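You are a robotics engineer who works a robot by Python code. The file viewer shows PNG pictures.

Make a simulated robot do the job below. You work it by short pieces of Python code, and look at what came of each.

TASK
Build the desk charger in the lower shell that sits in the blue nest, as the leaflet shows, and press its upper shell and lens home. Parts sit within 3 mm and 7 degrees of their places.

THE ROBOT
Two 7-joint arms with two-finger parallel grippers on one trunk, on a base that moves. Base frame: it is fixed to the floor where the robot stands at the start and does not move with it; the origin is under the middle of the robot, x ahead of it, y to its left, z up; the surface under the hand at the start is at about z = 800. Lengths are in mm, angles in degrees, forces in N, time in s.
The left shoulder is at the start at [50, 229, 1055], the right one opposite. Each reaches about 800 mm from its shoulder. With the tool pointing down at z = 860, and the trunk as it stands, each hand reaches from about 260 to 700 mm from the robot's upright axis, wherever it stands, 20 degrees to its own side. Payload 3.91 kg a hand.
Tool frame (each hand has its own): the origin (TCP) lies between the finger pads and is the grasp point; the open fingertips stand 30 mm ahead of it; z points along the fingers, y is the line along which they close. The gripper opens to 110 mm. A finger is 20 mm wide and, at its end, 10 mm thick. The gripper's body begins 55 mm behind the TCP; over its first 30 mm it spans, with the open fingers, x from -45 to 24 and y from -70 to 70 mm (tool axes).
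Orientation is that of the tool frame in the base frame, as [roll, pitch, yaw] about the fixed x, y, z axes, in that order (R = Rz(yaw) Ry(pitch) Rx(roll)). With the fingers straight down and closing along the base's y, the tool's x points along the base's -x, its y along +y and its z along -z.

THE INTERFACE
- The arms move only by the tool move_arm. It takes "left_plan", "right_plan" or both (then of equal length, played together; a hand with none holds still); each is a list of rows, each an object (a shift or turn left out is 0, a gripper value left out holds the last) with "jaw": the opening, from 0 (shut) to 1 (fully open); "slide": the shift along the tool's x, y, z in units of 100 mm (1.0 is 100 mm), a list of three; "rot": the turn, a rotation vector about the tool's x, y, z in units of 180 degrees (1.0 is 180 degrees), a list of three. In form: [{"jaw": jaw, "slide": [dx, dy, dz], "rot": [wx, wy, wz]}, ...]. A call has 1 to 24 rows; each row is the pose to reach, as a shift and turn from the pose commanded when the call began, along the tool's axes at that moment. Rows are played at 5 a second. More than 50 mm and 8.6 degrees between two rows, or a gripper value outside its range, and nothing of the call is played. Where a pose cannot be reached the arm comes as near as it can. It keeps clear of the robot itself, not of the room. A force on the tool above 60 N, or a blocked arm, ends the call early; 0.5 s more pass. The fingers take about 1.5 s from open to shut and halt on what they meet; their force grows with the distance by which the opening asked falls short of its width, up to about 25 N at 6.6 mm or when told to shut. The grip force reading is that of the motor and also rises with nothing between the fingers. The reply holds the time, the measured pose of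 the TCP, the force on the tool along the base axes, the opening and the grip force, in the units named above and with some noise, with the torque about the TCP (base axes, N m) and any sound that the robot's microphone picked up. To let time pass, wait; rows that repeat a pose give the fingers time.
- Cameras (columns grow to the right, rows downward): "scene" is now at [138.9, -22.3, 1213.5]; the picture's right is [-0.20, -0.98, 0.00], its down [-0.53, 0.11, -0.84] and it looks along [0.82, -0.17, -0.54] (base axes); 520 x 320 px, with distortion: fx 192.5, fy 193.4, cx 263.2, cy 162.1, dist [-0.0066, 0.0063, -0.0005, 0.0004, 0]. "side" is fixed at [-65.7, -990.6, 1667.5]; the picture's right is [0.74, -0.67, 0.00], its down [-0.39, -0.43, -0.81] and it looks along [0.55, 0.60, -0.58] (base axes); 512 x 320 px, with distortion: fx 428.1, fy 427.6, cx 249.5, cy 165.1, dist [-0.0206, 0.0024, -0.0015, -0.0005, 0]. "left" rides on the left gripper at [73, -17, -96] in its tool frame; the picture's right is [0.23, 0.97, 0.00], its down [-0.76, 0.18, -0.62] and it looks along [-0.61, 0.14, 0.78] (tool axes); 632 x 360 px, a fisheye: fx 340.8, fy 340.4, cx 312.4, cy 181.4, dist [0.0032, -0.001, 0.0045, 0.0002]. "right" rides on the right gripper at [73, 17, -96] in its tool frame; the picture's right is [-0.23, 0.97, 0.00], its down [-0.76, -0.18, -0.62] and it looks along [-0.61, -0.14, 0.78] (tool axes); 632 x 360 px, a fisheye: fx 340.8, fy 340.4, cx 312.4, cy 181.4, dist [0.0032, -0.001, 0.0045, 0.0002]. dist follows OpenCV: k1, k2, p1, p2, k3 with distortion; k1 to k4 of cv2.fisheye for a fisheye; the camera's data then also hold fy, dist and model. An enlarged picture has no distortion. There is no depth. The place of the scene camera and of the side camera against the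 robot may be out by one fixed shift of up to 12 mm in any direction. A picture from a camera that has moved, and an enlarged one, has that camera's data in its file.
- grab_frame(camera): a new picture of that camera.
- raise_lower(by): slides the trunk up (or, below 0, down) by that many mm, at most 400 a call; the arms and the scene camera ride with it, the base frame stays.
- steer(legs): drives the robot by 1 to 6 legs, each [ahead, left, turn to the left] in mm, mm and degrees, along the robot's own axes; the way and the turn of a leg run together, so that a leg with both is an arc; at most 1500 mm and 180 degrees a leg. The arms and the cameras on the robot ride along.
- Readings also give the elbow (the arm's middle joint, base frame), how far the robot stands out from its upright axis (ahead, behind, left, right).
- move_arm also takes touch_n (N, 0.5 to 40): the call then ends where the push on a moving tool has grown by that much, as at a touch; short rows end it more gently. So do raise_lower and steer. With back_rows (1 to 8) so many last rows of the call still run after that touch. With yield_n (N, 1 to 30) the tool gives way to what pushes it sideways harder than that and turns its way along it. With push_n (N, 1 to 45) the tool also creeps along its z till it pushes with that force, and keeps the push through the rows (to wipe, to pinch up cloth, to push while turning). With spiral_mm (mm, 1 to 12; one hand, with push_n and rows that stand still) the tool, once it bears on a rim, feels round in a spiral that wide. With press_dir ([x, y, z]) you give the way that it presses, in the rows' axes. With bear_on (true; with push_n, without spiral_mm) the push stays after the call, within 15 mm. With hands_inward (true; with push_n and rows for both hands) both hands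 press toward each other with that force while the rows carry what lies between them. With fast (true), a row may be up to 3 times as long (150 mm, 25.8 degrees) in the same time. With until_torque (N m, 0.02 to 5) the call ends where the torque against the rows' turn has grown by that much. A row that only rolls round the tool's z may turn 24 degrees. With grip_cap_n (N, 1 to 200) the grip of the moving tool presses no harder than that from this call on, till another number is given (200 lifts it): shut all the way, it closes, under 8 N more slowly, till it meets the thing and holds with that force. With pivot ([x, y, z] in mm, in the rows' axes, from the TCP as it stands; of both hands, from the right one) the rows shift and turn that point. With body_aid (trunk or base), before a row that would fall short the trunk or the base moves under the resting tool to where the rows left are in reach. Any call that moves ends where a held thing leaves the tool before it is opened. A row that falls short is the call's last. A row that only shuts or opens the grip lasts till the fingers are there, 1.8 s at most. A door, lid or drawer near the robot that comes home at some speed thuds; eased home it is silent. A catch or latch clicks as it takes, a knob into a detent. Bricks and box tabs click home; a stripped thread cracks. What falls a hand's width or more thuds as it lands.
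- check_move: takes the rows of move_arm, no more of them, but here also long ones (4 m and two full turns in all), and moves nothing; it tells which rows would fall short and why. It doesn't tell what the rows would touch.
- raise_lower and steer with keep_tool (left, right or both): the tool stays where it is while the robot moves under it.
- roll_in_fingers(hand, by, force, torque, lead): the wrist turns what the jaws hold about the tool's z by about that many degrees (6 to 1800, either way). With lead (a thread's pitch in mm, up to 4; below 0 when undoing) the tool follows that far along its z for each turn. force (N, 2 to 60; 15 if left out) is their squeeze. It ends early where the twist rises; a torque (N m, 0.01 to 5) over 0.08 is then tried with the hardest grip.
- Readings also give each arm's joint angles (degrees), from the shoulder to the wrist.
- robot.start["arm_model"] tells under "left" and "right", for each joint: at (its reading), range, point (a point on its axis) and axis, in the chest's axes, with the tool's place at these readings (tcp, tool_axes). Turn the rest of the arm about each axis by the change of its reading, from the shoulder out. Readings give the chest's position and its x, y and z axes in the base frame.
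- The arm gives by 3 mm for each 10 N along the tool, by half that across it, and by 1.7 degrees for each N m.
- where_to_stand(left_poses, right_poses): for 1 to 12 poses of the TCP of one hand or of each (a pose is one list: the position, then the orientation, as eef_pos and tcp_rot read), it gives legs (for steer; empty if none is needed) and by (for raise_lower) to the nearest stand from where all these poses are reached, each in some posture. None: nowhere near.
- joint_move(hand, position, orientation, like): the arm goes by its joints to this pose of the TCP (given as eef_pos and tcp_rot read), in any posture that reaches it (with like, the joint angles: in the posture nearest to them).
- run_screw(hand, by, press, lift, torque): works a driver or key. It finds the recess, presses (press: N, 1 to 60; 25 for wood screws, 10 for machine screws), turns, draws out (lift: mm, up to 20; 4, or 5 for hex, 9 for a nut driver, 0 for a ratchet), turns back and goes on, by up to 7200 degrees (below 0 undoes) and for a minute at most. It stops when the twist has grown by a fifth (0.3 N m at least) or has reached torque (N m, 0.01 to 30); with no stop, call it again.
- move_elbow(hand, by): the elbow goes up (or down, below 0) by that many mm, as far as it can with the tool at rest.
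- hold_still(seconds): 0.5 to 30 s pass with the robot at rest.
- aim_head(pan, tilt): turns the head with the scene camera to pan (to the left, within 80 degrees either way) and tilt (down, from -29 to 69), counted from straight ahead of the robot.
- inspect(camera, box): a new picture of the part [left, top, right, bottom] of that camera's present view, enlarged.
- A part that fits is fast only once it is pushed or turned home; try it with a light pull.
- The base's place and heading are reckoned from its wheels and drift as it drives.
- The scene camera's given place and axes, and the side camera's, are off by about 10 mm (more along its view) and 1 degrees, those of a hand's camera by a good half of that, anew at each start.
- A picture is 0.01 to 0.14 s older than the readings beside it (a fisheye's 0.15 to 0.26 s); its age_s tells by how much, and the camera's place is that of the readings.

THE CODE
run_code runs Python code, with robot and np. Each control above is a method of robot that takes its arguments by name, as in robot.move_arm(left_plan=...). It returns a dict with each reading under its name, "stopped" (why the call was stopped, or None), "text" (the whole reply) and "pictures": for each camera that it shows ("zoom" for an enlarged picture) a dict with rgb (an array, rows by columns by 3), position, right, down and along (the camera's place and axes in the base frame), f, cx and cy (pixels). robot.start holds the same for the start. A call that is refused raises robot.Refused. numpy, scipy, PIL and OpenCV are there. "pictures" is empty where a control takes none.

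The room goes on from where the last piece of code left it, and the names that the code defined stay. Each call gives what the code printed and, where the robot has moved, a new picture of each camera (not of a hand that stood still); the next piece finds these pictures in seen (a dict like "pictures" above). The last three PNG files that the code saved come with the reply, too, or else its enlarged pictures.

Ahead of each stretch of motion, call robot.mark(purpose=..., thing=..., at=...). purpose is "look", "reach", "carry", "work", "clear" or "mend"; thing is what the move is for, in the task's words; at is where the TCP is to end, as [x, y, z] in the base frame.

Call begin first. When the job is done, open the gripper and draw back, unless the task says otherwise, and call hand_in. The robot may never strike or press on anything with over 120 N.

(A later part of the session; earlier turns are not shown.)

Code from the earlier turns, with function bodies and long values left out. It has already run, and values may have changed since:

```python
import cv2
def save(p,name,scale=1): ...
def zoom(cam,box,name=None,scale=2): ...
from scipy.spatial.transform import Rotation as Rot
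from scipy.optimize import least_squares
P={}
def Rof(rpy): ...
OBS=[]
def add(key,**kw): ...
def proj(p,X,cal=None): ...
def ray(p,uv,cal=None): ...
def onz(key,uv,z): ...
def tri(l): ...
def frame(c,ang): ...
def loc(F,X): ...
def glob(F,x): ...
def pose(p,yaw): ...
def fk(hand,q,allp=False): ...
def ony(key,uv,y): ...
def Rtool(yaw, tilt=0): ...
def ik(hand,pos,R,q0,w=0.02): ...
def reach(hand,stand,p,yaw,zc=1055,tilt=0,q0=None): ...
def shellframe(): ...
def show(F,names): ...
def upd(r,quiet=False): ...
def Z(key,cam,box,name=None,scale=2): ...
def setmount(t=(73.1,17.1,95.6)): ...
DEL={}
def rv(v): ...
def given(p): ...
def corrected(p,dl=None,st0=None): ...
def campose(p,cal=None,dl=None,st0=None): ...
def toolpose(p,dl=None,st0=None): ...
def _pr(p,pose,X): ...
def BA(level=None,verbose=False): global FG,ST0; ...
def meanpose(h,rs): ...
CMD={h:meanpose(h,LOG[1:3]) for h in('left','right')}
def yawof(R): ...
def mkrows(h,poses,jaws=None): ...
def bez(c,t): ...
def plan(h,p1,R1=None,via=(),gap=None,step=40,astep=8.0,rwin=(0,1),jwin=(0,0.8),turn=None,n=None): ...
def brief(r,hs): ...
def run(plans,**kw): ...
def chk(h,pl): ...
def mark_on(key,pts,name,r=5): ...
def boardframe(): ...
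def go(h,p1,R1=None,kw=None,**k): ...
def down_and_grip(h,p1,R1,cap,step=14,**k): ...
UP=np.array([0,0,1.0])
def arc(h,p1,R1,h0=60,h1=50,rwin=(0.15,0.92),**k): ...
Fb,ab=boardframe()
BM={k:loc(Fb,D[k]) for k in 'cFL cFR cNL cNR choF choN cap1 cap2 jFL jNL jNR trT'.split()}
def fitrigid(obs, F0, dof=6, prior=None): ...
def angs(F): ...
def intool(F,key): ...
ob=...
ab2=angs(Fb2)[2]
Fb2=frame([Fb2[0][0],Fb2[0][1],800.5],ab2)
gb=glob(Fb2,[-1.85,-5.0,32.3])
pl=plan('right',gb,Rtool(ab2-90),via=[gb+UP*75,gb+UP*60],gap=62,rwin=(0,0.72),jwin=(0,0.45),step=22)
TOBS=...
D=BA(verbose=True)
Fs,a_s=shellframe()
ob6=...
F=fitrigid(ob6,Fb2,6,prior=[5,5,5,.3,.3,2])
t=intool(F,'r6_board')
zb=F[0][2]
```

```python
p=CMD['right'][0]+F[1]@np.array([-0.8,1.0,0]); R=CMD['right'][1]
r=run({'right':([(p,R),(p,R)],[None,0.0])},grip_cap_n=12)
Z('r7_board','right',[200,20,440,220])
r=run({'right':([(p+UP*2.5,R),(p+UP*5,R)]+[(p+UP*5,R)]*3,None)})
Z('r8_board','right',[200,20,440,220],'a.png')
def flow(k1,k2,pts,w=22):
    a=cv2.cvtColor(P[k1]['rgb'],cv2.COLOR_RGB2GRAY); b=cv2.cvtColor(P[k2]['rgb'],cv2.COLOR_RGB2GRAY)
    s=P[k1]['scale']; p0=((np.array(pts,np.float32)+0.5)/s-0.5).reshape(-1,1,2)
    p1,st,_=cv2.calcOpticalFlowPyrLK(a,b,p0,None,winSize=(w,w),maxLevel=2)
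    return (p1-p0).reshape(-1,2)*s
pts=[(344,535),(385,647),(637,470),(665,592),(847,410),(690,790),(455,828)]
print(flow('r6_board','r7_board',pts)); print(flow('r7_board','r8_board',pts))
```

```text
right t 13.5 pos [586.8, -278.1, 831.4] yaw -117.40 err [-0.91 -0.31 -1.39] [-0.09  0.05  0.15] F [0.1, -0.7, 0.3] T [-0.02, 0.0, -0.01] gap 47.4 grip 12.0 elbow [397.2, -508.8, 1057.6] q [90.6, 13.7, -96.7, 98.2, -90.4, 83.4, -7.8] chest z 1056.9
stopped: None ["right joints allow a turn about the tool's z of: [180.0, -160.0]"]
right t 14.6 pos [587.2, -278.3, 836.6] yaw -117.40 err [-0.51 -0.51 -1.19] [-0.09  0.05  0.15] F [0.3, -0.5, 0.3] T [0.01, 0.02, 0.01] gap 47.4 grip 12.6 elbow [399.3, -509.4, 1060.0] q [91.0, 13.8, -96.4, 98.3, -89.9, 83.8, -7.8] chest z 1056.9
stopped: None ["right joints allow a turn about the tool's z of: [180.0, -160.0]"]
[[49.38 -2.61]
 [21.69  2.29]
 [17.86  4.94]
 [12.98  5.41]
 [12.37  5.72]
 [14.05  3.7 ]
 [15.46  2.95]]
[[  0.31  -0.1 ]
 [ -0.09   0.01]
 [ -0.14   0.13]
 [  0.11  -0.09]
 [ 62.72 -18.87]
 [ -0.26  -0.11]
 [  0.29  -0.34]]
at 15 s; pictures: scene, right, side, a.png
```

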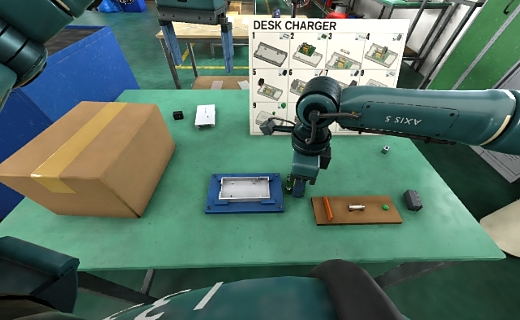

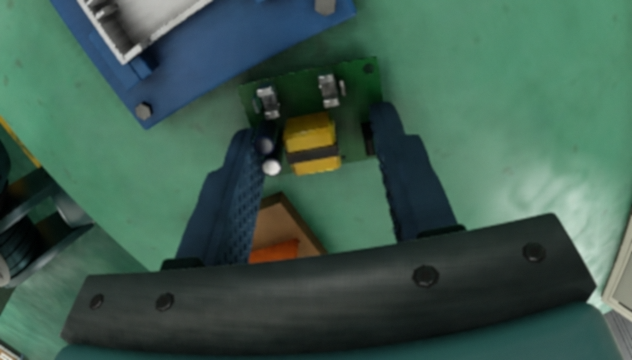

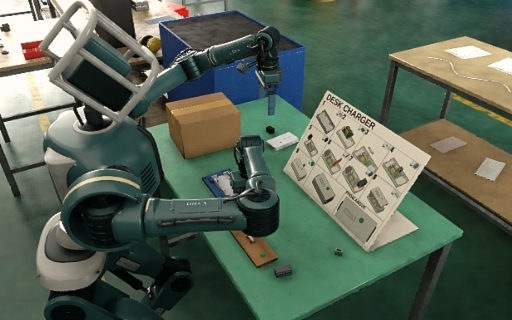

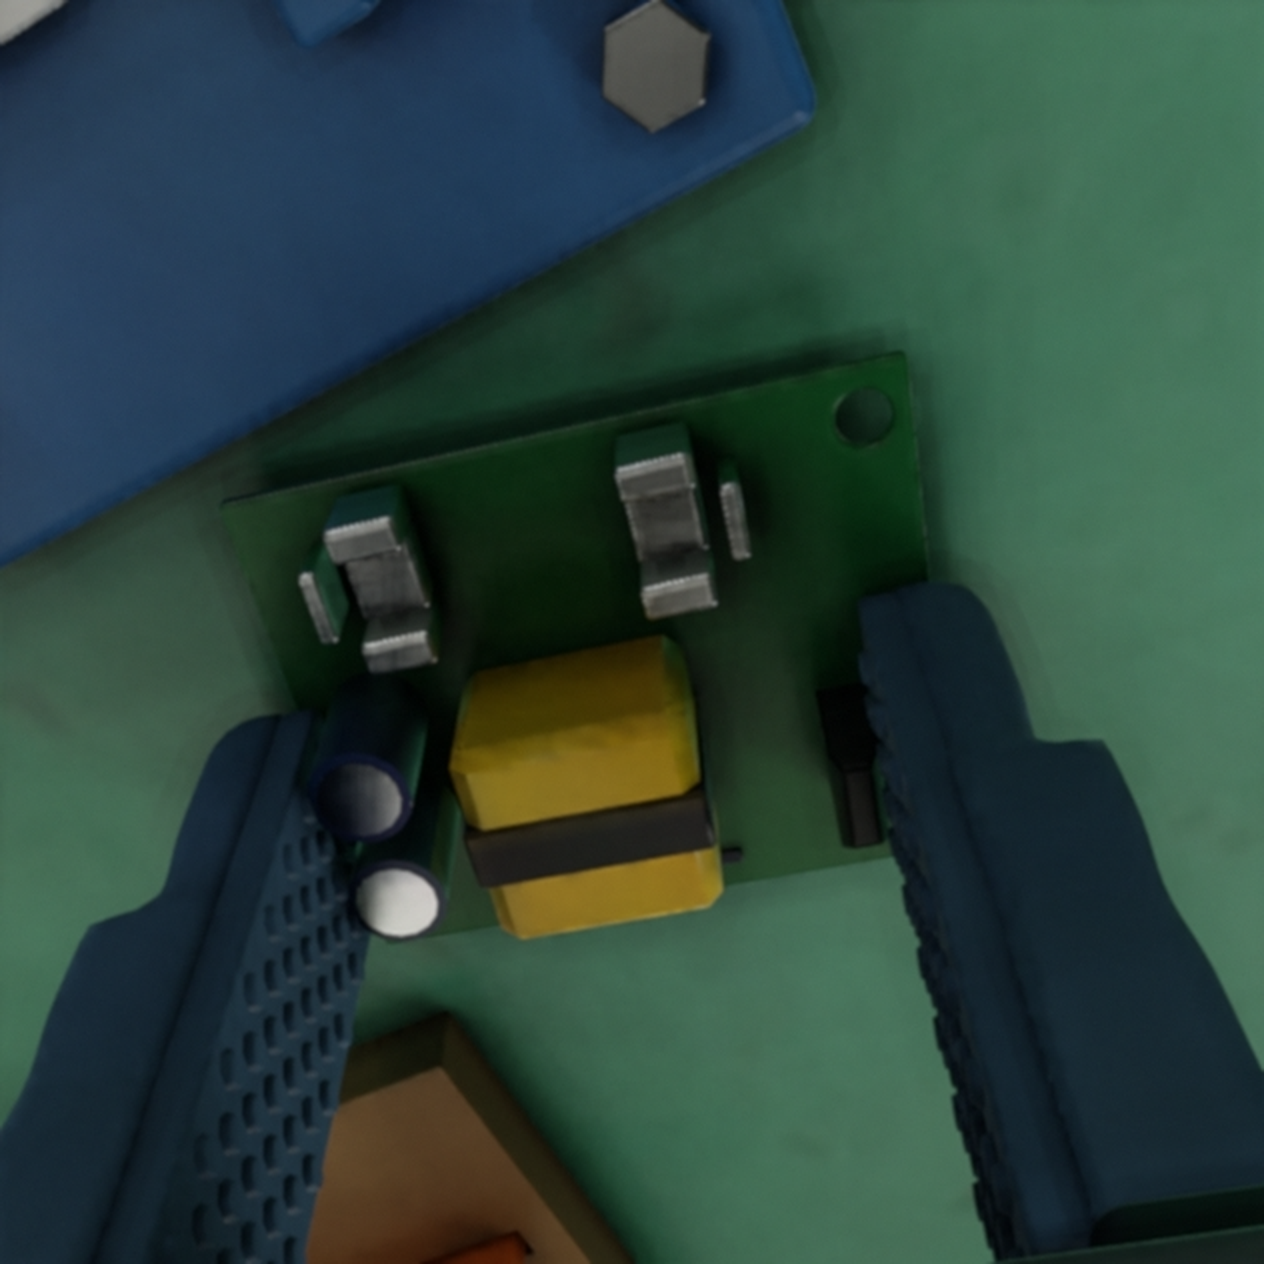

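```python
CMD['right']=(CMD['right'][0]+[-0.5,-0.5,-1.0],Rtool(-117.42))
ob8=[('r8_board',BM[n],uv) for n,uv in dict(cNL=(222,504),cFL=(905,352),choF=(864,417),cap1=(361,798),cap2=(398,900),jNL=(362,538),jNR=(400,650),jFL=(654,475)).items()]
F=fitrigid(ob8,(Fb2[0]+UP*5,Fb2[1]),6,prior=[5,5,5,.3,.3,2]); HB=intool(F,'r8_board'); print(F[0],angs(F),HB[0],Rot.from_matrix(Rtool(0)@HB[1]).as_euler('xyz',degrees=True))
def toolfor(Ft,H,level=True):
    R=Ft[1]@H[1].T
    if level: R=Rtool(yawof(R))
    return Ft[0]-R@H[0],R
Fseat=(glob(Fs,[-4.9,-0.2,-6.5]),Fs[1])
seat,Rs=toolfor(Fseat,HB); print(seat,yawof(Rs))
pl=arc('right',seat+UP*13,Rs,h0=72,h1=32,rwin=(0.22,0.92),step=22,astep=7); print(len(pl[0]))
for p,R in pl[0]: print(p,round(yawof(R),1),'board',loc(Fs,p+R@HB[0]))
chk('right',pl)
```

```text
fit res [ 0.5 -0.8  0.  -1.  -0.3 -0.2 -1.6 -0.5 -1.1 -0.9  1.   2.7  0.7  1.3  0.7 -0.7]
[ 590.89 -274.29  804.86] [ -0.03   0.02 -27.64] [ 5.32  2.08 31.96] [ 0.06 -0.02 89.89]
[ 597.14 -146.02  851.51] 167.0893697365102
16
[ 587.23 -277.98  842.64] -117.4 board [119.19  17.88 -15.38]
[ 587.34 -276.55  850.28] -117.4 board [117.77  17.67  -7.74]
[ 587.6  -273.11  859.04] -117.4 board [114.36  17.14   1.02]
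[ 588.06 -266.96  867.88] -120.7 board [108.46  16.46   9.86]
[ 588.73 -258.04  875.71] -127.4 board [100.07  15.6   17.69]
[ 589.56 -246.95  881.87] -134.1 board [89.59 14.36 23.85]
[ 590.5  -234.44  886.19] -140.9 board [77.74 12.83 28.18]
[ 591.49 -221.18  888.79] -147.6 board [65.19 11.12 30.78]
[ 592.51 -207.7   889.84] -154.4 board [52.47  9.31 31.82]
[ 593.5  -194.47  889.48] -161.1 board [40.    7.46 31.46]
[ 594.44 -181.88  887.85] -167.8 board [28.19  5.63 29.83]
[ 595.31 -170.35  885.04] -174.6 board [17.43  3.88 27.03]
[ 596.06 -160.32  881.1 ] 178.7 board [ 8.16  2.28 23.09]
[ 596.66 -152.4   876.06] 171.9 board [ 0.96  0.93 18.05]
[ 597.03 -147.44  870.14] 167.1 board [-3.49  0.02 12.12]
[ 597.14 -146.02  864.51] 167.1 board [-4.9 -0.2  6.5]
every row is in reach
at 15 s; pictures: scene, side
```

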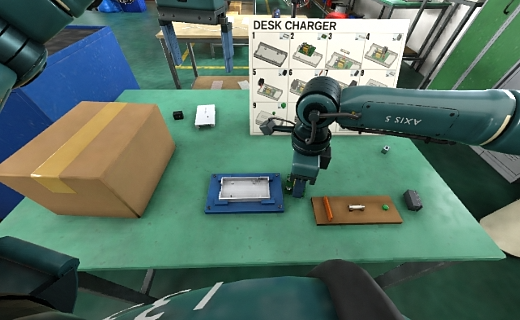

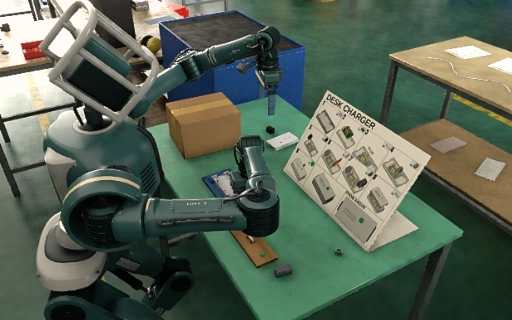

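```python
robot.mark(purpose='carry',thing='circuit board',at=seat.tolist())
r=run({'right':pl})
Z('r9_board','right',[150,10,450,220],'a.png')
Z('s9_nest','scene',[200,160,290,218],'b.png')
Z('d9_nest','side',[195,160,270,212],'c.png')
```

```text
right t 18.3 pos [597.1, -146.2, 864.2] yaw 167.20 err [-0.04 -0.18 -0.31] [-0.12 -0.08  0.11] F [-0.3, 0.7, -0.1] T [0.0, -0.03, 0.0] gap 47.4 grip 12.6 elbow [459.2, -407.9, 1088.8] q [96.9, -7.8, -96.2, 87.8, -83.0, 83.3, 77.9] chest z 1053.4
stopped: None ["right joints allow a turn about the tool's z of: [90.0, -250.0]"]
at 18 s; pictures: scene, right, side, a.png, b.png, c.png
```

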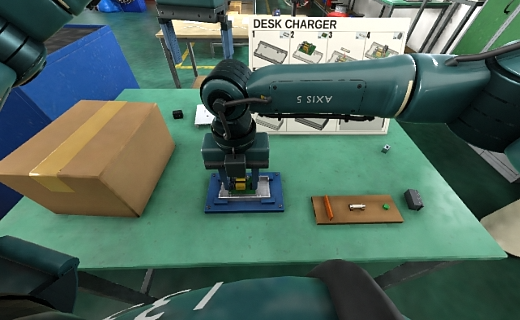

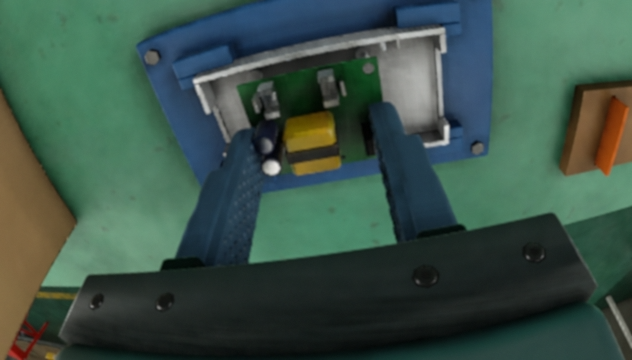

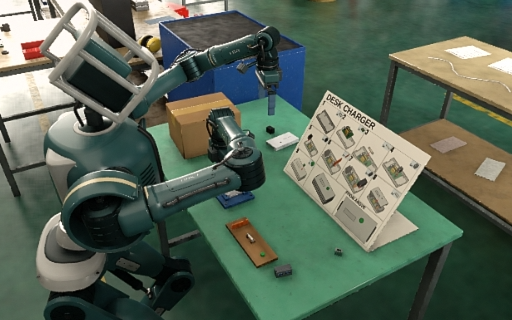

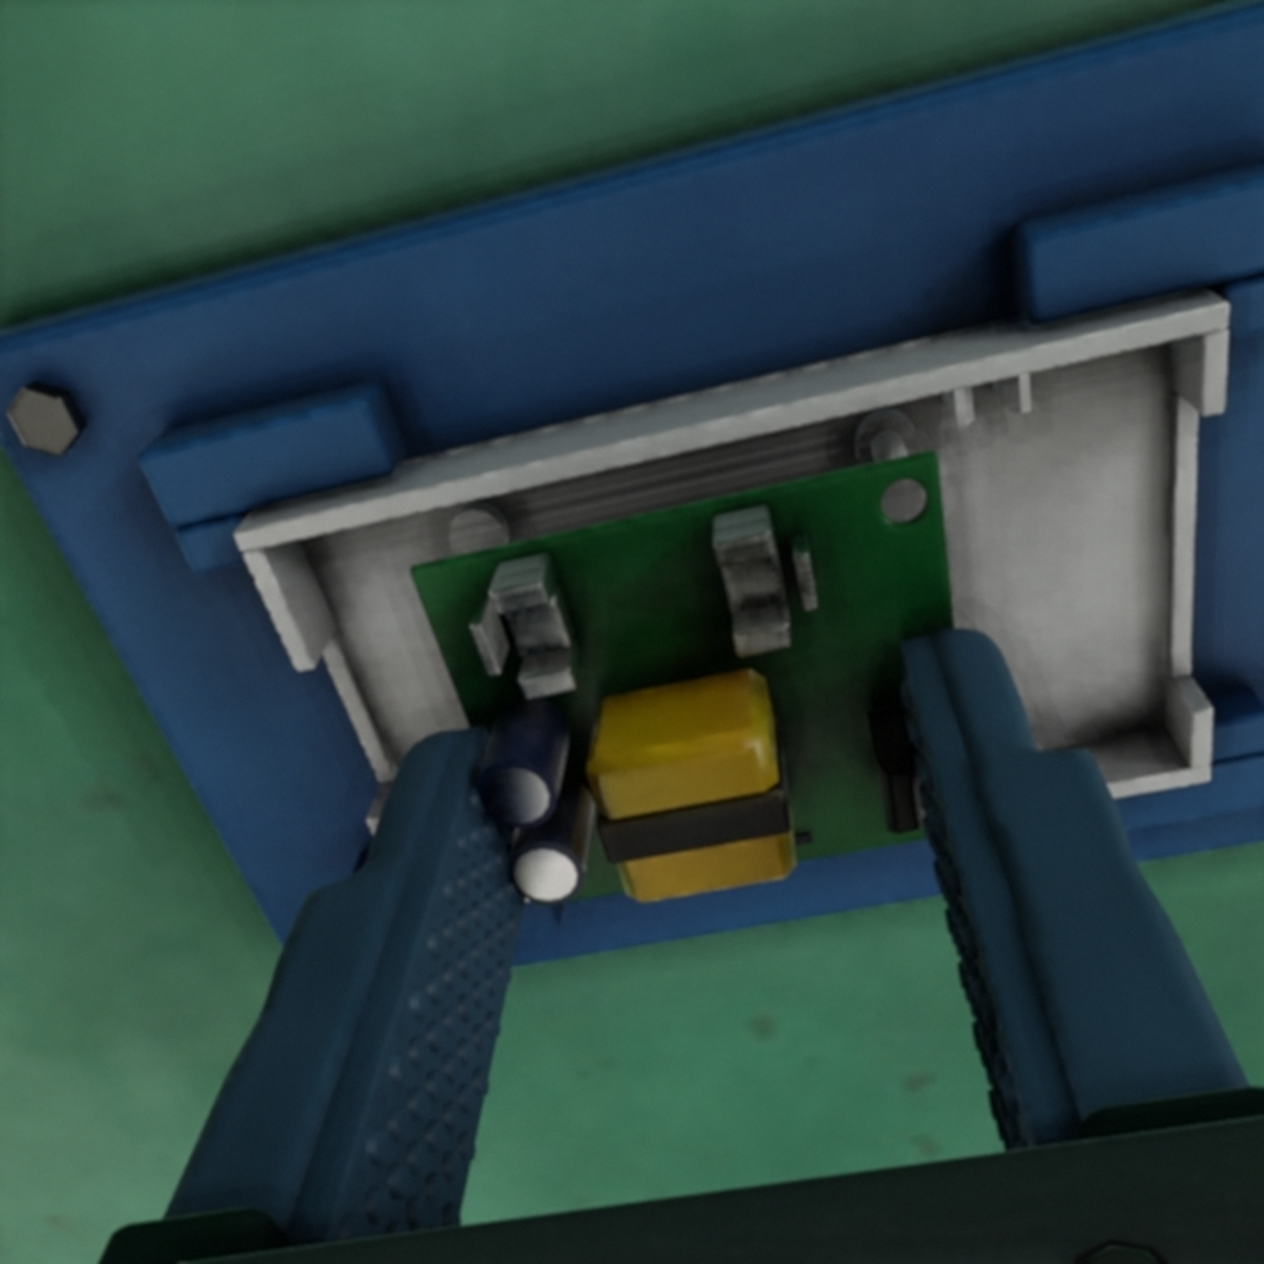

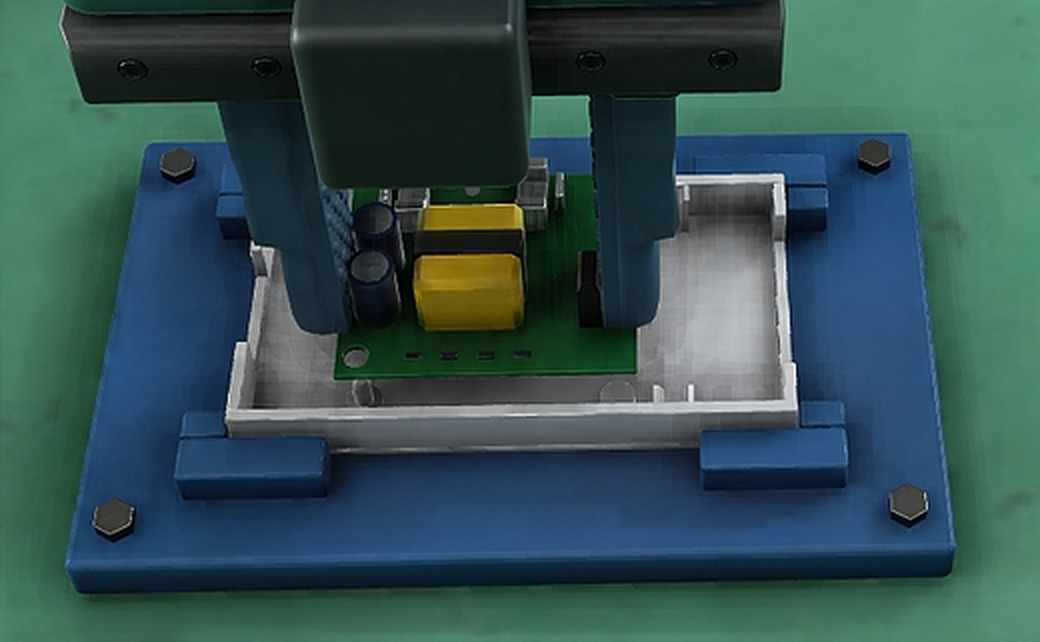

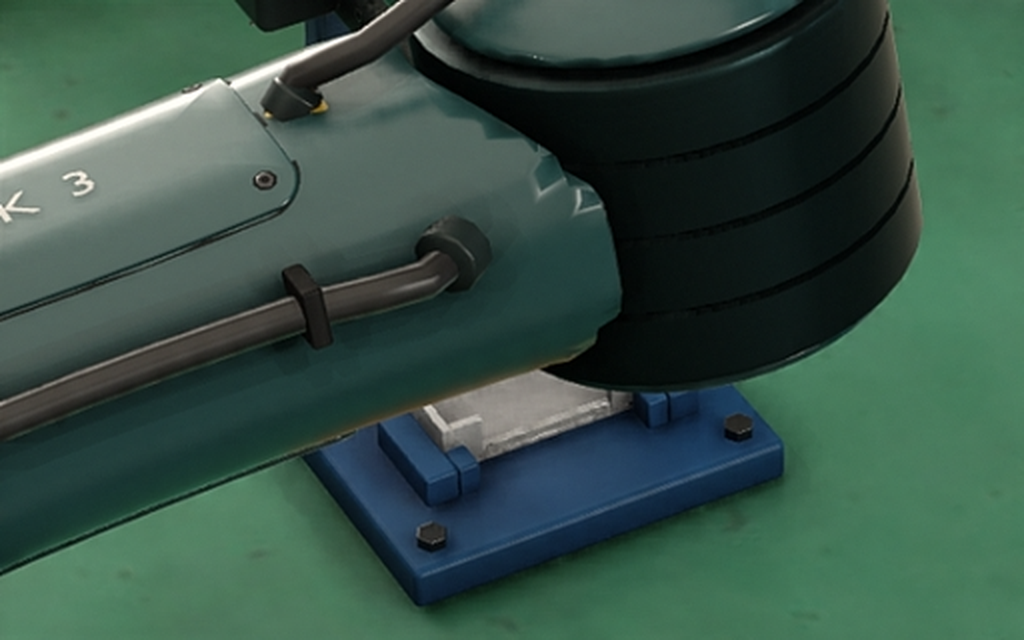

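```python
add('r9_board',bFL=(44,420),sFL=(234,536),sFR=(1229,304),sNR=(1211,780),nRF=(1225,413),nLF=(297,671))
add('s9_nest',bFL=(177,162),bFR=(874,152),bNL=(114,516),bNR=(909,501),sFR=(784,174),sNL=(226,421),sNR=(798,411),pNL=(362,383))
Z('r9_bolt','right',[455,125,505,170],'a.png',1)
D=BA(verbose=False); Fs,a_s=shellframe(); print(Fs[0],a_s,DEL[('right',9)],DEL[('scene',9)])
def resect(cam,st,sp=2.0,sr=0.3):
    ob=[(k,n,uv) for k,n,uv in OBS if P[k]['cam']==cam and P[k]['st']==st and n in D]
    def f(x):
        DEL[(cam,st)]=x
        return np.concatenate([np.concatenate([(proj(P[k],D[n])-uv)/np.hypot(1.3,0.07*P[k]['f']*P[k]['scale']/np.linalg.norm(D[n]-P[k]['position'])) for k,n,uv in ob]),x[:3]/sp,x[3:]/sr])
    s=least_squares(f,np.zeros(6)); f(s.x); print('resect',cam,st,s.x,'res',np.round(s.fun[:-6],1))
resect('right',9); resect('scene',9,0.7,0.1)
ob9=[('r9_board',BM[n],uv) for n,uv in dict(cNL=(411,569),cFL=(935,451),choF=(903,500),cap1=(518,796),cap2=(546,874)).items()]+[('s9_nest',BM[n],uv) for n,uv in dict(cNR=(335,377),cFR=(637,372),choN=(356,356),cap1=(376,217),cap2=(372,267)).items()]
F=fitrigid(ob9,(Fseat[0]+UP*13,Fs[1]),6,prior=[5,5,5,.4,.4,2]); print('board in shell',loc(Fs,F[0]),angs(F),a_s,'in tool',intool(F,'r9_board')[0])
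print('holes',loc(Fs,glob(F,BM['choF'])),loc(Fs,glob(F,BM['choN']))); print('pins',loc(Fs,D['pFR']),loc(Fs,D['pNL']), 'post',loc(Fs,D['pFL']))
print('pin base r9',loc(Fs,onz('r9_board',(885,440),Fs[0][2]-8.1)))
for k in 'sFL sFR sNL sNR'.split(): print(k,loc(Fs,D[k]))
```

```text
rms 0.69 it 5
[ 601.26 -153.65  825.87] -103.05863291666155 [-0.74 -0.61  0.18 -0.   -0.    0.04] [ 0.    0.03  0.15  0.   -0.01 -0.01]
resect right 9 [-0.81 -0.67  0.17  0.04 -0.05  0.05] res [-0.5  1.3 -0.2 -1.1  0.4 -0.5 -0.4  0.1 -0.1  0.7  0.7 -0.4]
resect scene 9 [ 0.01  0.05  0.24  0.   -0.   -0.01] res [ 0.4  0.3  0.3  0.2 -0.3  0.5 -0.2  0.2 -0.   0.1 -0.2 -0.2  0.4 -0.5 -0.4 -0.7]
fit res [-0.   0.7  1.5 -2.1  1.9 -0.1 -0.  -0.2  1.2  0.1 -1.4  0.5 -0.6 -0.8 -0.7  0.8 -2.8  2.5 -3.3 -1.6]
board in shell [-5.05 -0.57  7.6 ] [  -0.03    0.23 -102.73] -103.05863291666155 in tool [ 5.48  2.26 31.46]
holes [19.89 19.01  7.81] [-29.97 -20.13   7.94]
pins [20.07 19.24 -1.53] [-29.92 -19.69  -1.63] post [-29.99  19.51  -8.31]
pin base r9 [19.72 20.47 -8.1 ]
sFL [-55.05  28.87   0.02]
sFR [54.92 28.88  0.02]
sNL [-54.82 -28.87  -0.03]
sNR [ 54.95 -28.88  -0.01]
at 18 s; pictures: a.png
```

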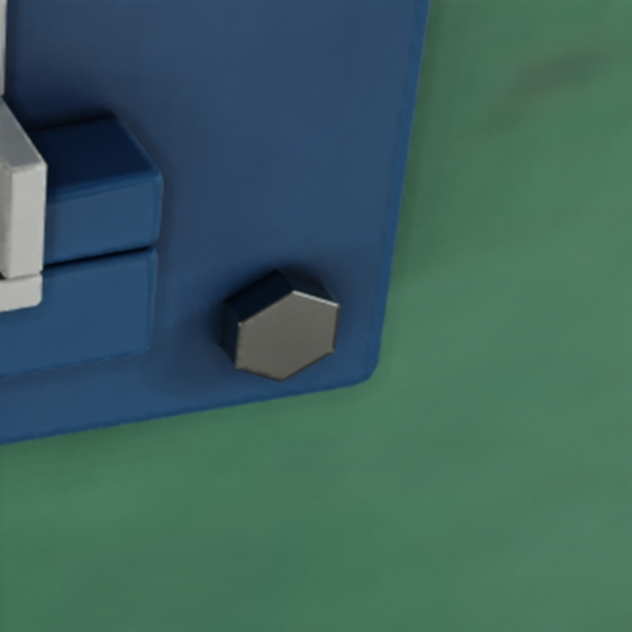

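```python
add('r9_bolt',bNR=(287,335))
def lower(h,d,dyaw,depths,touch=3.0,pivot=None,**kw):
    p0,R0=CMD[h]; R=rv([0,0,dyaw])@R0; p=p0+np.array([d[0],d[1],0])
    if pivot is not None: p=p+(np.eye(3)-rv([0,0,dyaw]))@(np.array(pivot)-p0)
    return run({h:([(p-UP*z,R) for z in depths],None)},touch_n=touch,**kw)
r=lower('right',Fs[1]@[0.05,0.5,0],-0.25,[2.5,5,7,8.5,10,11.5,13,14,14.8,15.4],touch=3)
Z('r10_board','right',[150,10,450,220],'a.png')
Z('s10_nest','scene',[200,160,290,218],'b.png')
```

```text
right t 20.4 pos [599.6, -146.7, 849.7] yaw 166.70 err [ 1.99 -0.51  0.59] [-0.12 -0.07 -0.14] F [1.0, -0.5, 0.0] T [0.0, -0.02, -0.04] gap 47.4 grip 11.7 elbow [456.9, -406.4, 1080.0] q [95.5, -8.1, -97.6, 87.4, -84.2, 82.0, 78.3] chest z 1053.4
stopped: None ["right joints allow a turn about the tool's z of: [90.0, -250.0]"]
at 20 s; pictures: scene, right, side, a.png, b.png
```

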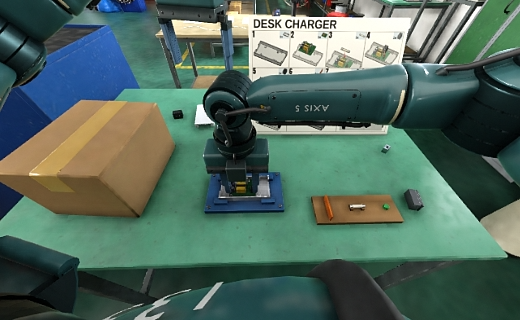

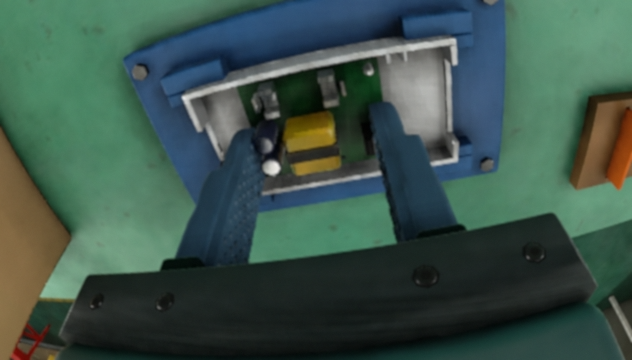

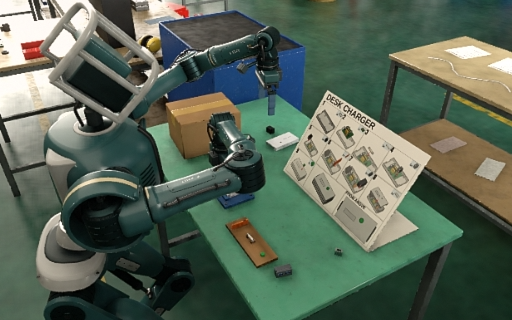

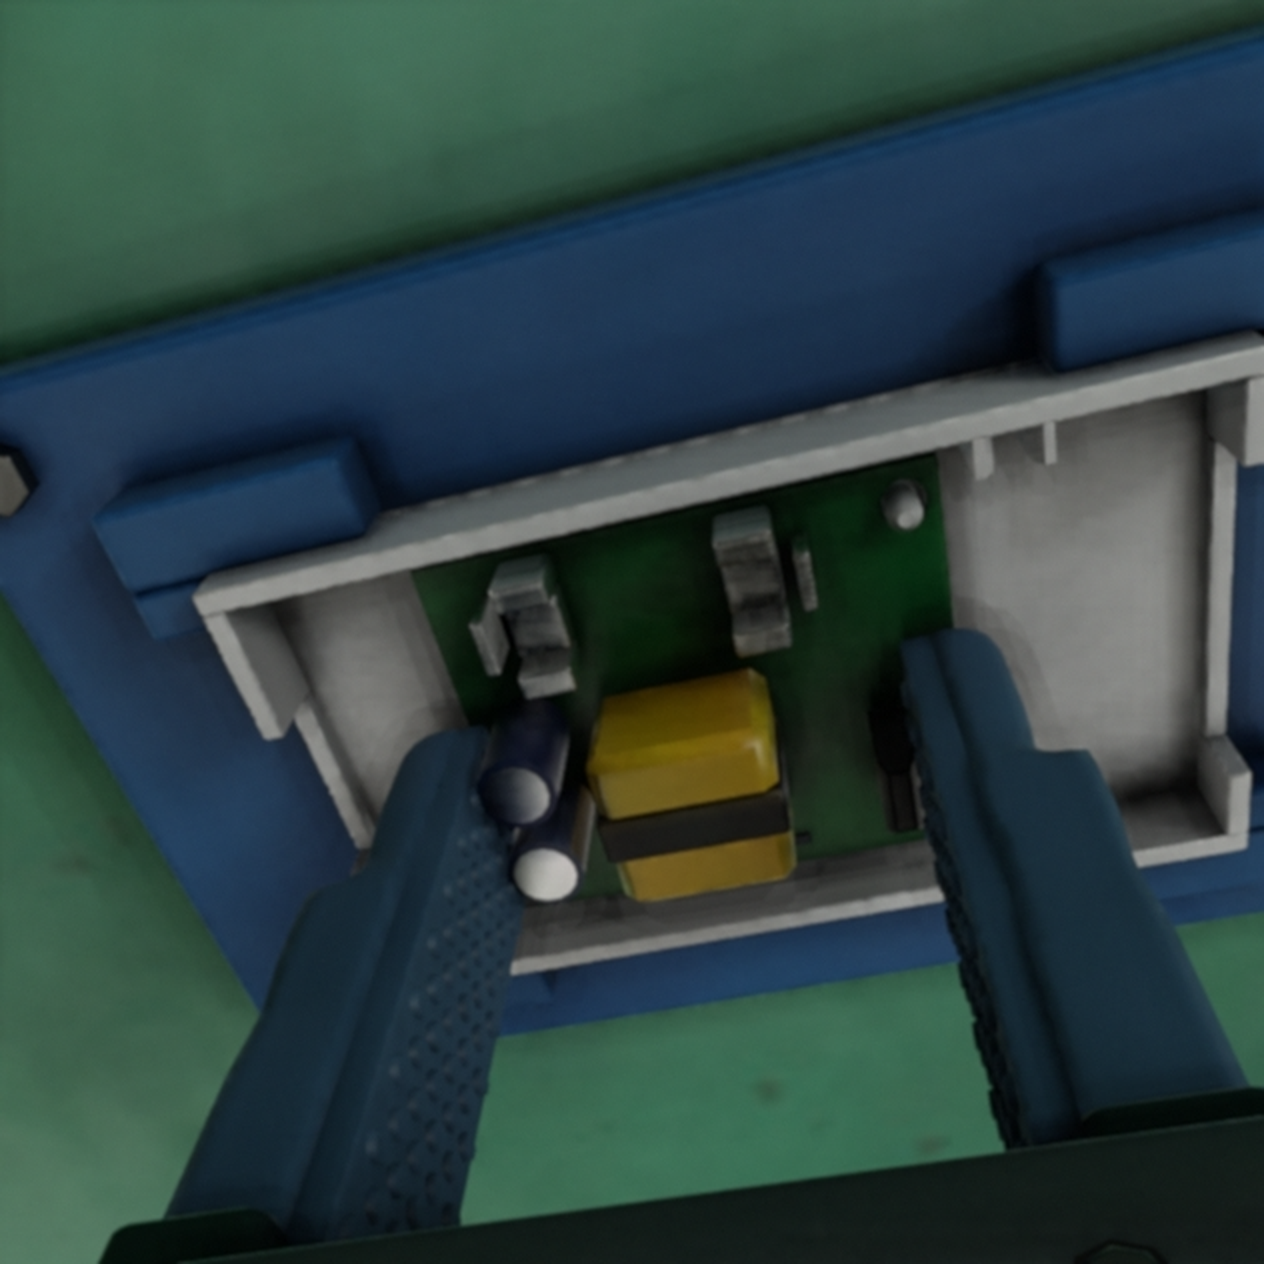

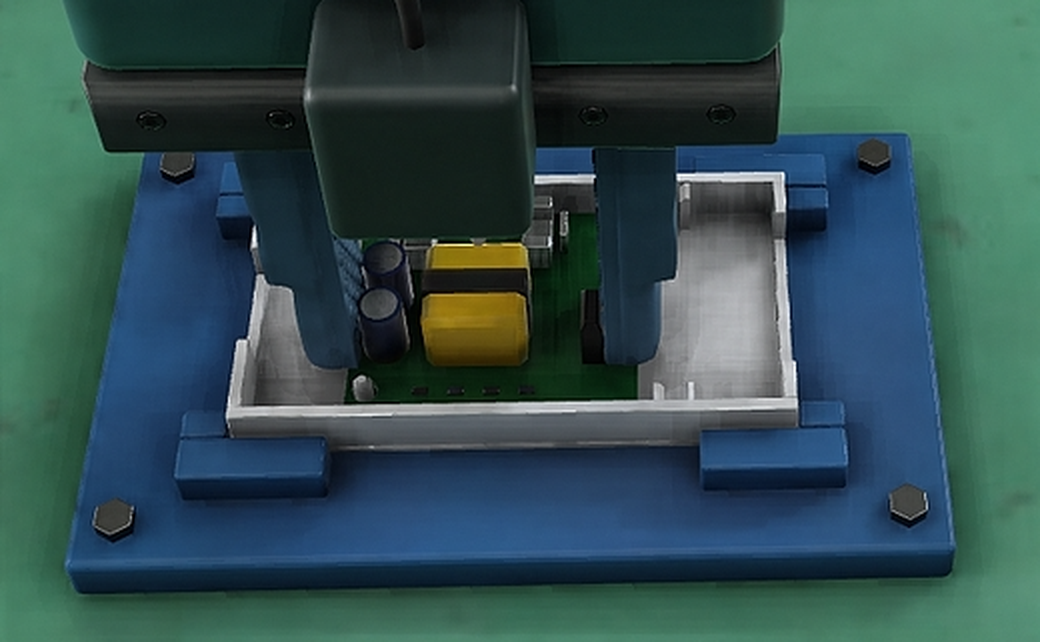

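```python
add('s10_nest',bFR=(874,152),bNL=(114,516),bNR=(909,501))
resect('scene',10,0.7,0.1)
print(flow('s9_nest','s10_nest',[(874,152),(114,516),(909,501),(784,174),(226,421),(798,411),(240,345),(790,365)],w=11))
SM={k:loc(Fs,D[k]) for k in 'sFL sFR sNL sNR nRF nLF nLN pFR pNL pFL'.split()}
Z('r10_R','right',[390,0,510,180],'a.png')
Z('r10_L','right',[120,50,240,170],'b.png')
print(toolpose(P['r10_board'])[0],toolpose(P['r9_board'])[0])
```

```text
resect scene 10 [-0.11  0.05  0.16 -0.   -0.   -0.  ] res [ 0.4 -0.1 -0.3  0.2 -0.1 -0.1]
[[-0.05  0.05]
 [-0.13  0.67]
 [-0.02 -0.1 ]
 [ 0.94 -1.46]
 [ 0.36 -1.55]
 [ 0.16 -1.98]
 [ 0.56 -2.47]
 [ 0.21 -1.98]]
[ 599.   -144.38  848.51] [ 597.   -145.13  864.92]
at 20 s; pictures: a.png, b.png
```

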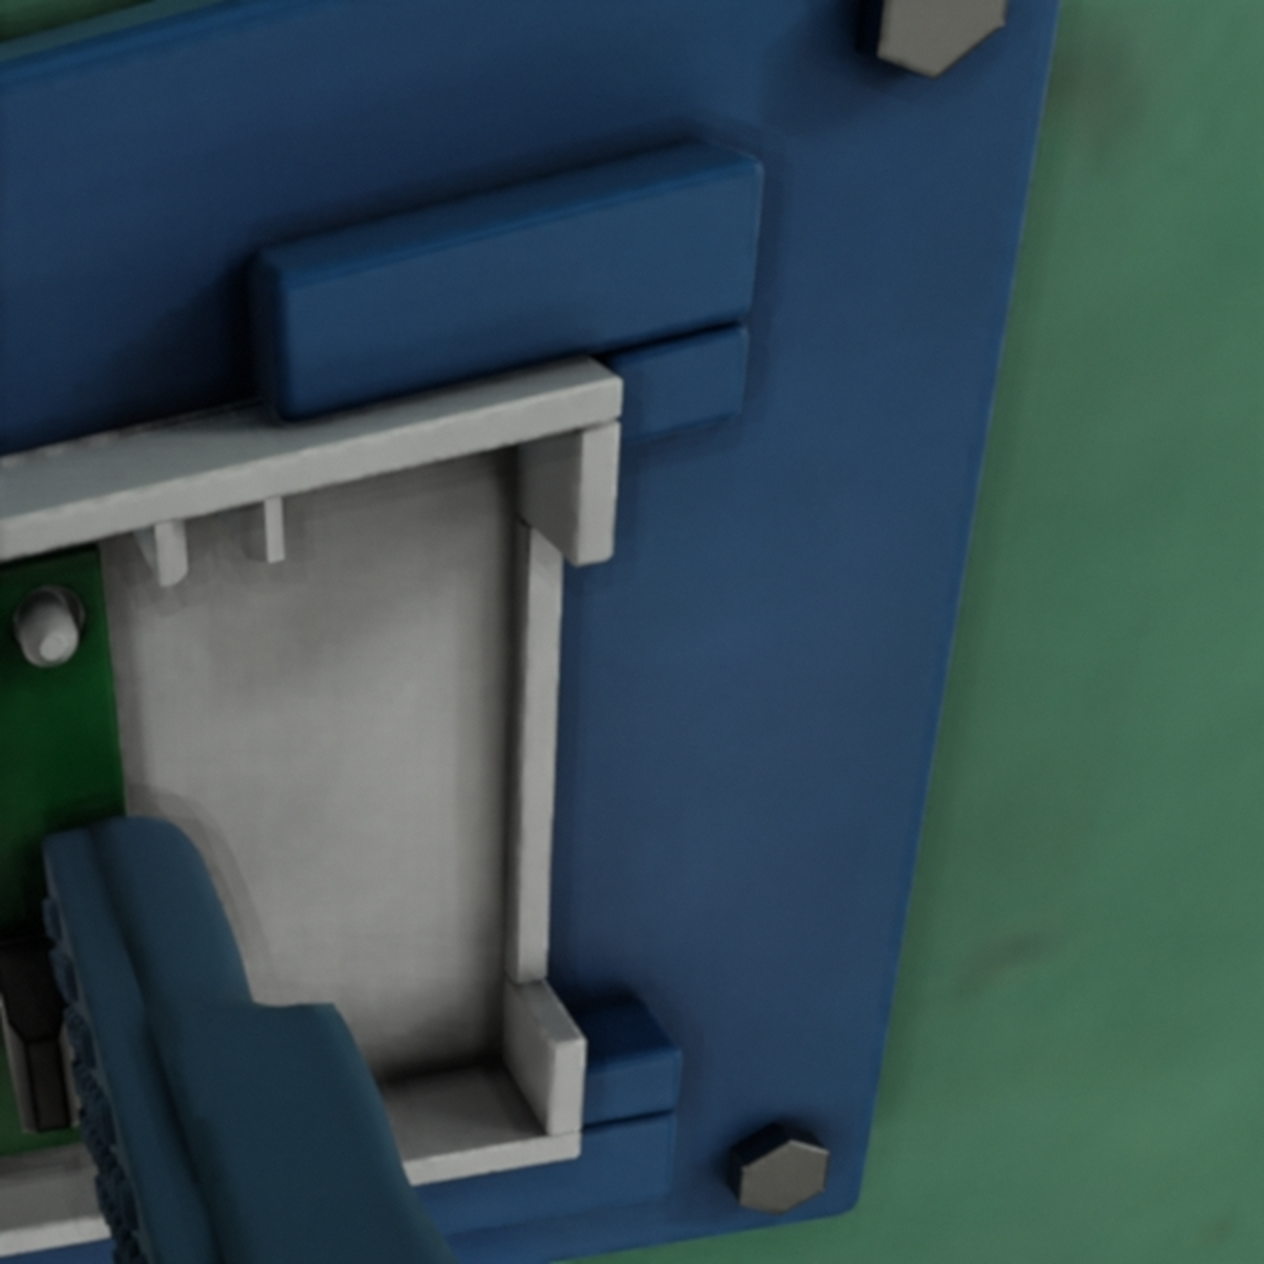

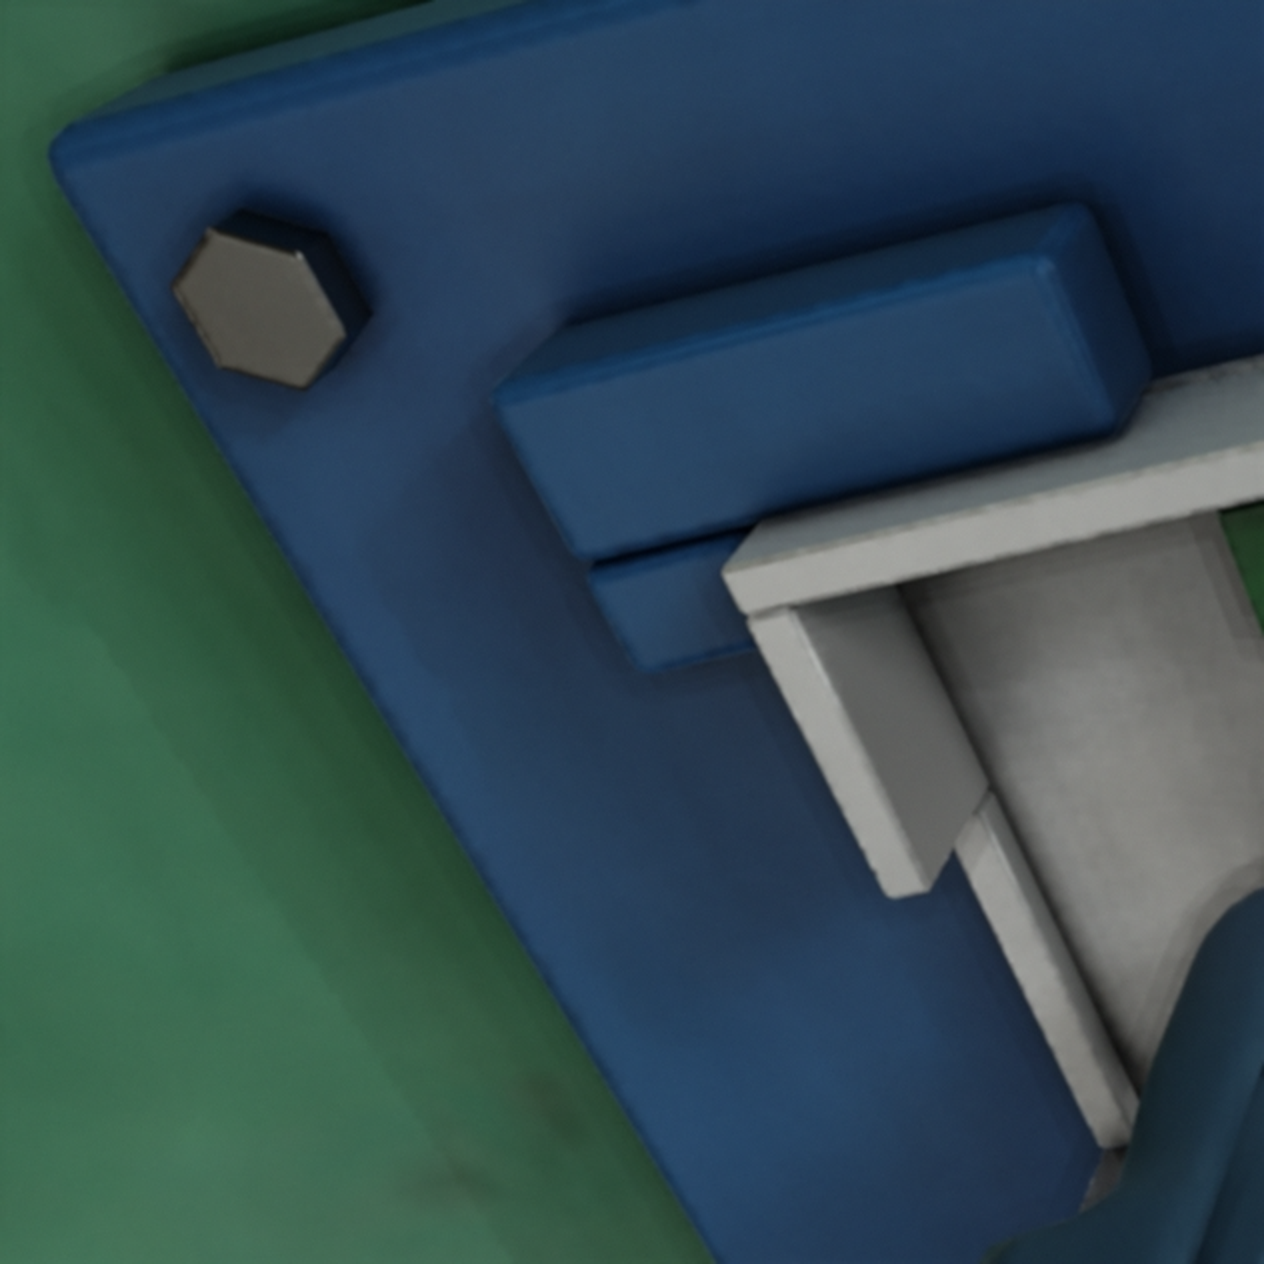

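```python
Fs0=Fs
Fs=(glob(Fs0,[0.07,0.45,0]),Fs0[1])
def resect2(cam,st,ob,sp=2.0,sr=0.3):
    # ob: (picture, world point, uv)
    def f(x):
        DEL[(cam,st)]=x
        return np.concatenate([np.concatenate([(proj(P[k],X)-np.array(uv))/np.hypot(1.3,0.07*P[k]['f']*P[k]['scale']/np.linalg.norm(X-P[k]['position'])) for k,X,uv in ob]),x[:3]/sp,x[3:]/sr])
    s=least_squares(f,np.zeros(6)); f(s.x); print('resect',cam,st,s.x,'res',np.round(s.fun[:-6],1))
S=lambda n:glob(Fs,SM[n])
resect2('right',10,[('r10_R',D['bNR'],(784,1176)),('r10_L',D['bFL'],(260,309)),('r10_R',S('sFR'),(623,379)),('r10_R',S('sNR'),(579,1156)),('r10_L',S('sFL'),(722,572)),('r10_L',S('nLF'),(888,899)),('r10_R',S('pFR'),(53,645))])
ob=[('r10_board',BM[n],uv) for n,uv in dict(cNL=(411,570),cFL=(935,452),choF=(903,502),cap1=(518,796),cap2=(546,874)).items()]+[('s10_nest',BM[n],uv) for n,uv in dict(cap1=(385,257),cap2=(381,305)).items()]
F=fitrigid(ob,(Fseat[0],Fs[1]),6,prior=[5,5,5,.3,.3,2]); print('board in shell',loc(Fs,F[0]),angs(F),a_s,'in tool',intool(F,'r10_board')[0])
print(toolpose(P['r10_board'])[0]-toolpose(P['r9_board'])[0])
```

```text
resect right 10 [-0.83 -1.41  1.89 -0.14 -0.33  0.09] res [ 0.2 -0.6 -0.  -0.9 -1.4 -1.4  1.1 -0.8 -0.5  0.8 -0.2 -1.4  1.4  4.6]
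fit res [ 0.8  0.4  0.3 -0.9  0.8 -0.1 -0.5 -0.2  0.6  0.2 -1.5  1.4 -2.3 -1.3]
board in shell [-4.8   0.17 -7.17] [   0.02    0.08 -103.25] -103.05863291666155 in tool [ 5.19  2.13 31.75]
[  1.17  -0.66 -14.52]
at 20 s; pictures: none, as the robot has not moved
```

```python
def release(h,gap):
    p,R=CMD[h]; return run({h:([(p,R)],[gap/110])})
robot.mark(purpose='clear',thing='circuit board',at=(CMD['right'][0]+UP*30).tolist())
r=release('right',56)
Z('r11_board','right',[150,10,450,220])
print(flow('r10_board','r11_board',[(520,580),(745,540),(760,635),(545,675),(785,795),(205,597)]))
fu=glob(Fs0,loc(Fs0,D['fuL'])+[16.1,0,0]); print('fuse',fu,loc(Fs0,fu))
gf=fu+Fs0[1]@[0,2.5,0]+UP*28.2; Rf=Rtool(a_s-90)
pl=arc('right',gf+UP*14,Rf,h0=85,h1=45,gap=42,jwin=(0.35,0.8),step=40); print(len(pl[0]))
for p,R in pl[0]: print(loc(Fs,p)-[0,0,30],end=' ')
robot.mark(purpose='reach',thing='fuse',at=gf.tolist())
r=run({'right':pl})
Z('r12_fuse','right',[200,20,440,220],'a.png')
Z('s12_nest','scene',[215,168,280,208],'b.png')
Z('s12_fuse','scene',[325,185,390,225],'c.png')
```

```text
right t 21.0 pos [598.3, -145.5, 849.4] yaw 166.70 err [0.69 0.69 0.29] [-0.12 -0.07 -0.14] F [-0.4, 0.6, -0.9] T [-0.02, 0.0, 0.03] gap 56.4 grip 0.0 elbow [455.4, -406.6, 1079.3] q [95.4, -8.1, -97.7, 87.4, -84.3, 82.0, 78.3] chest z 1053.4
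stopped: None ["right joints allow a turn about the tool's z of: [90.0, -250.0]"]
[[-0.01  3.67]
 [-1.62  3.9 ]
 [ 0.06  3.92]
 [-4.71  4.8 ]
 [ 0.36  4.87]
 [-5.42  2.6 ]]
fuse [ 498.98 -375.97  817.03] [239.68 -49.4   -8.83]
10
[-2.76 -6.33 10.08] [13.89 -9.14 28.14] [ 41.67 -13.85  40.13] [ 75.18 -19.52  46.06] [111.08 -25.59  47.23] [146.9  -31.66  44.54] [180.43 -37.33  38.58] [209.42 -42.24  29.69] [231.02 -45.89  17.79] [239.61 -47.35   3.37] right t 23.7 pos [502.5, -376.1, 859.1] yaw 166.70 err [ 1.08  0.44 -0.13] [ 0.02  0.1  -0.24] F [-0.8, -0.2, -0.3] T [0.01, 0.01, -0.02] gap 41.5 grip 0.0 elbow [291.1, -591.8, 1077.2] q [96.2, 38.4, -97.7, 118.1, -87.4, 84.4, 62.7] chest z 1053.4
stopped: None ["right joints allow a turn about the tool's z of: [110.0, -230.0]"]
at 24 s; pictures: scene, right, side, a.png, b.png, c.png
```

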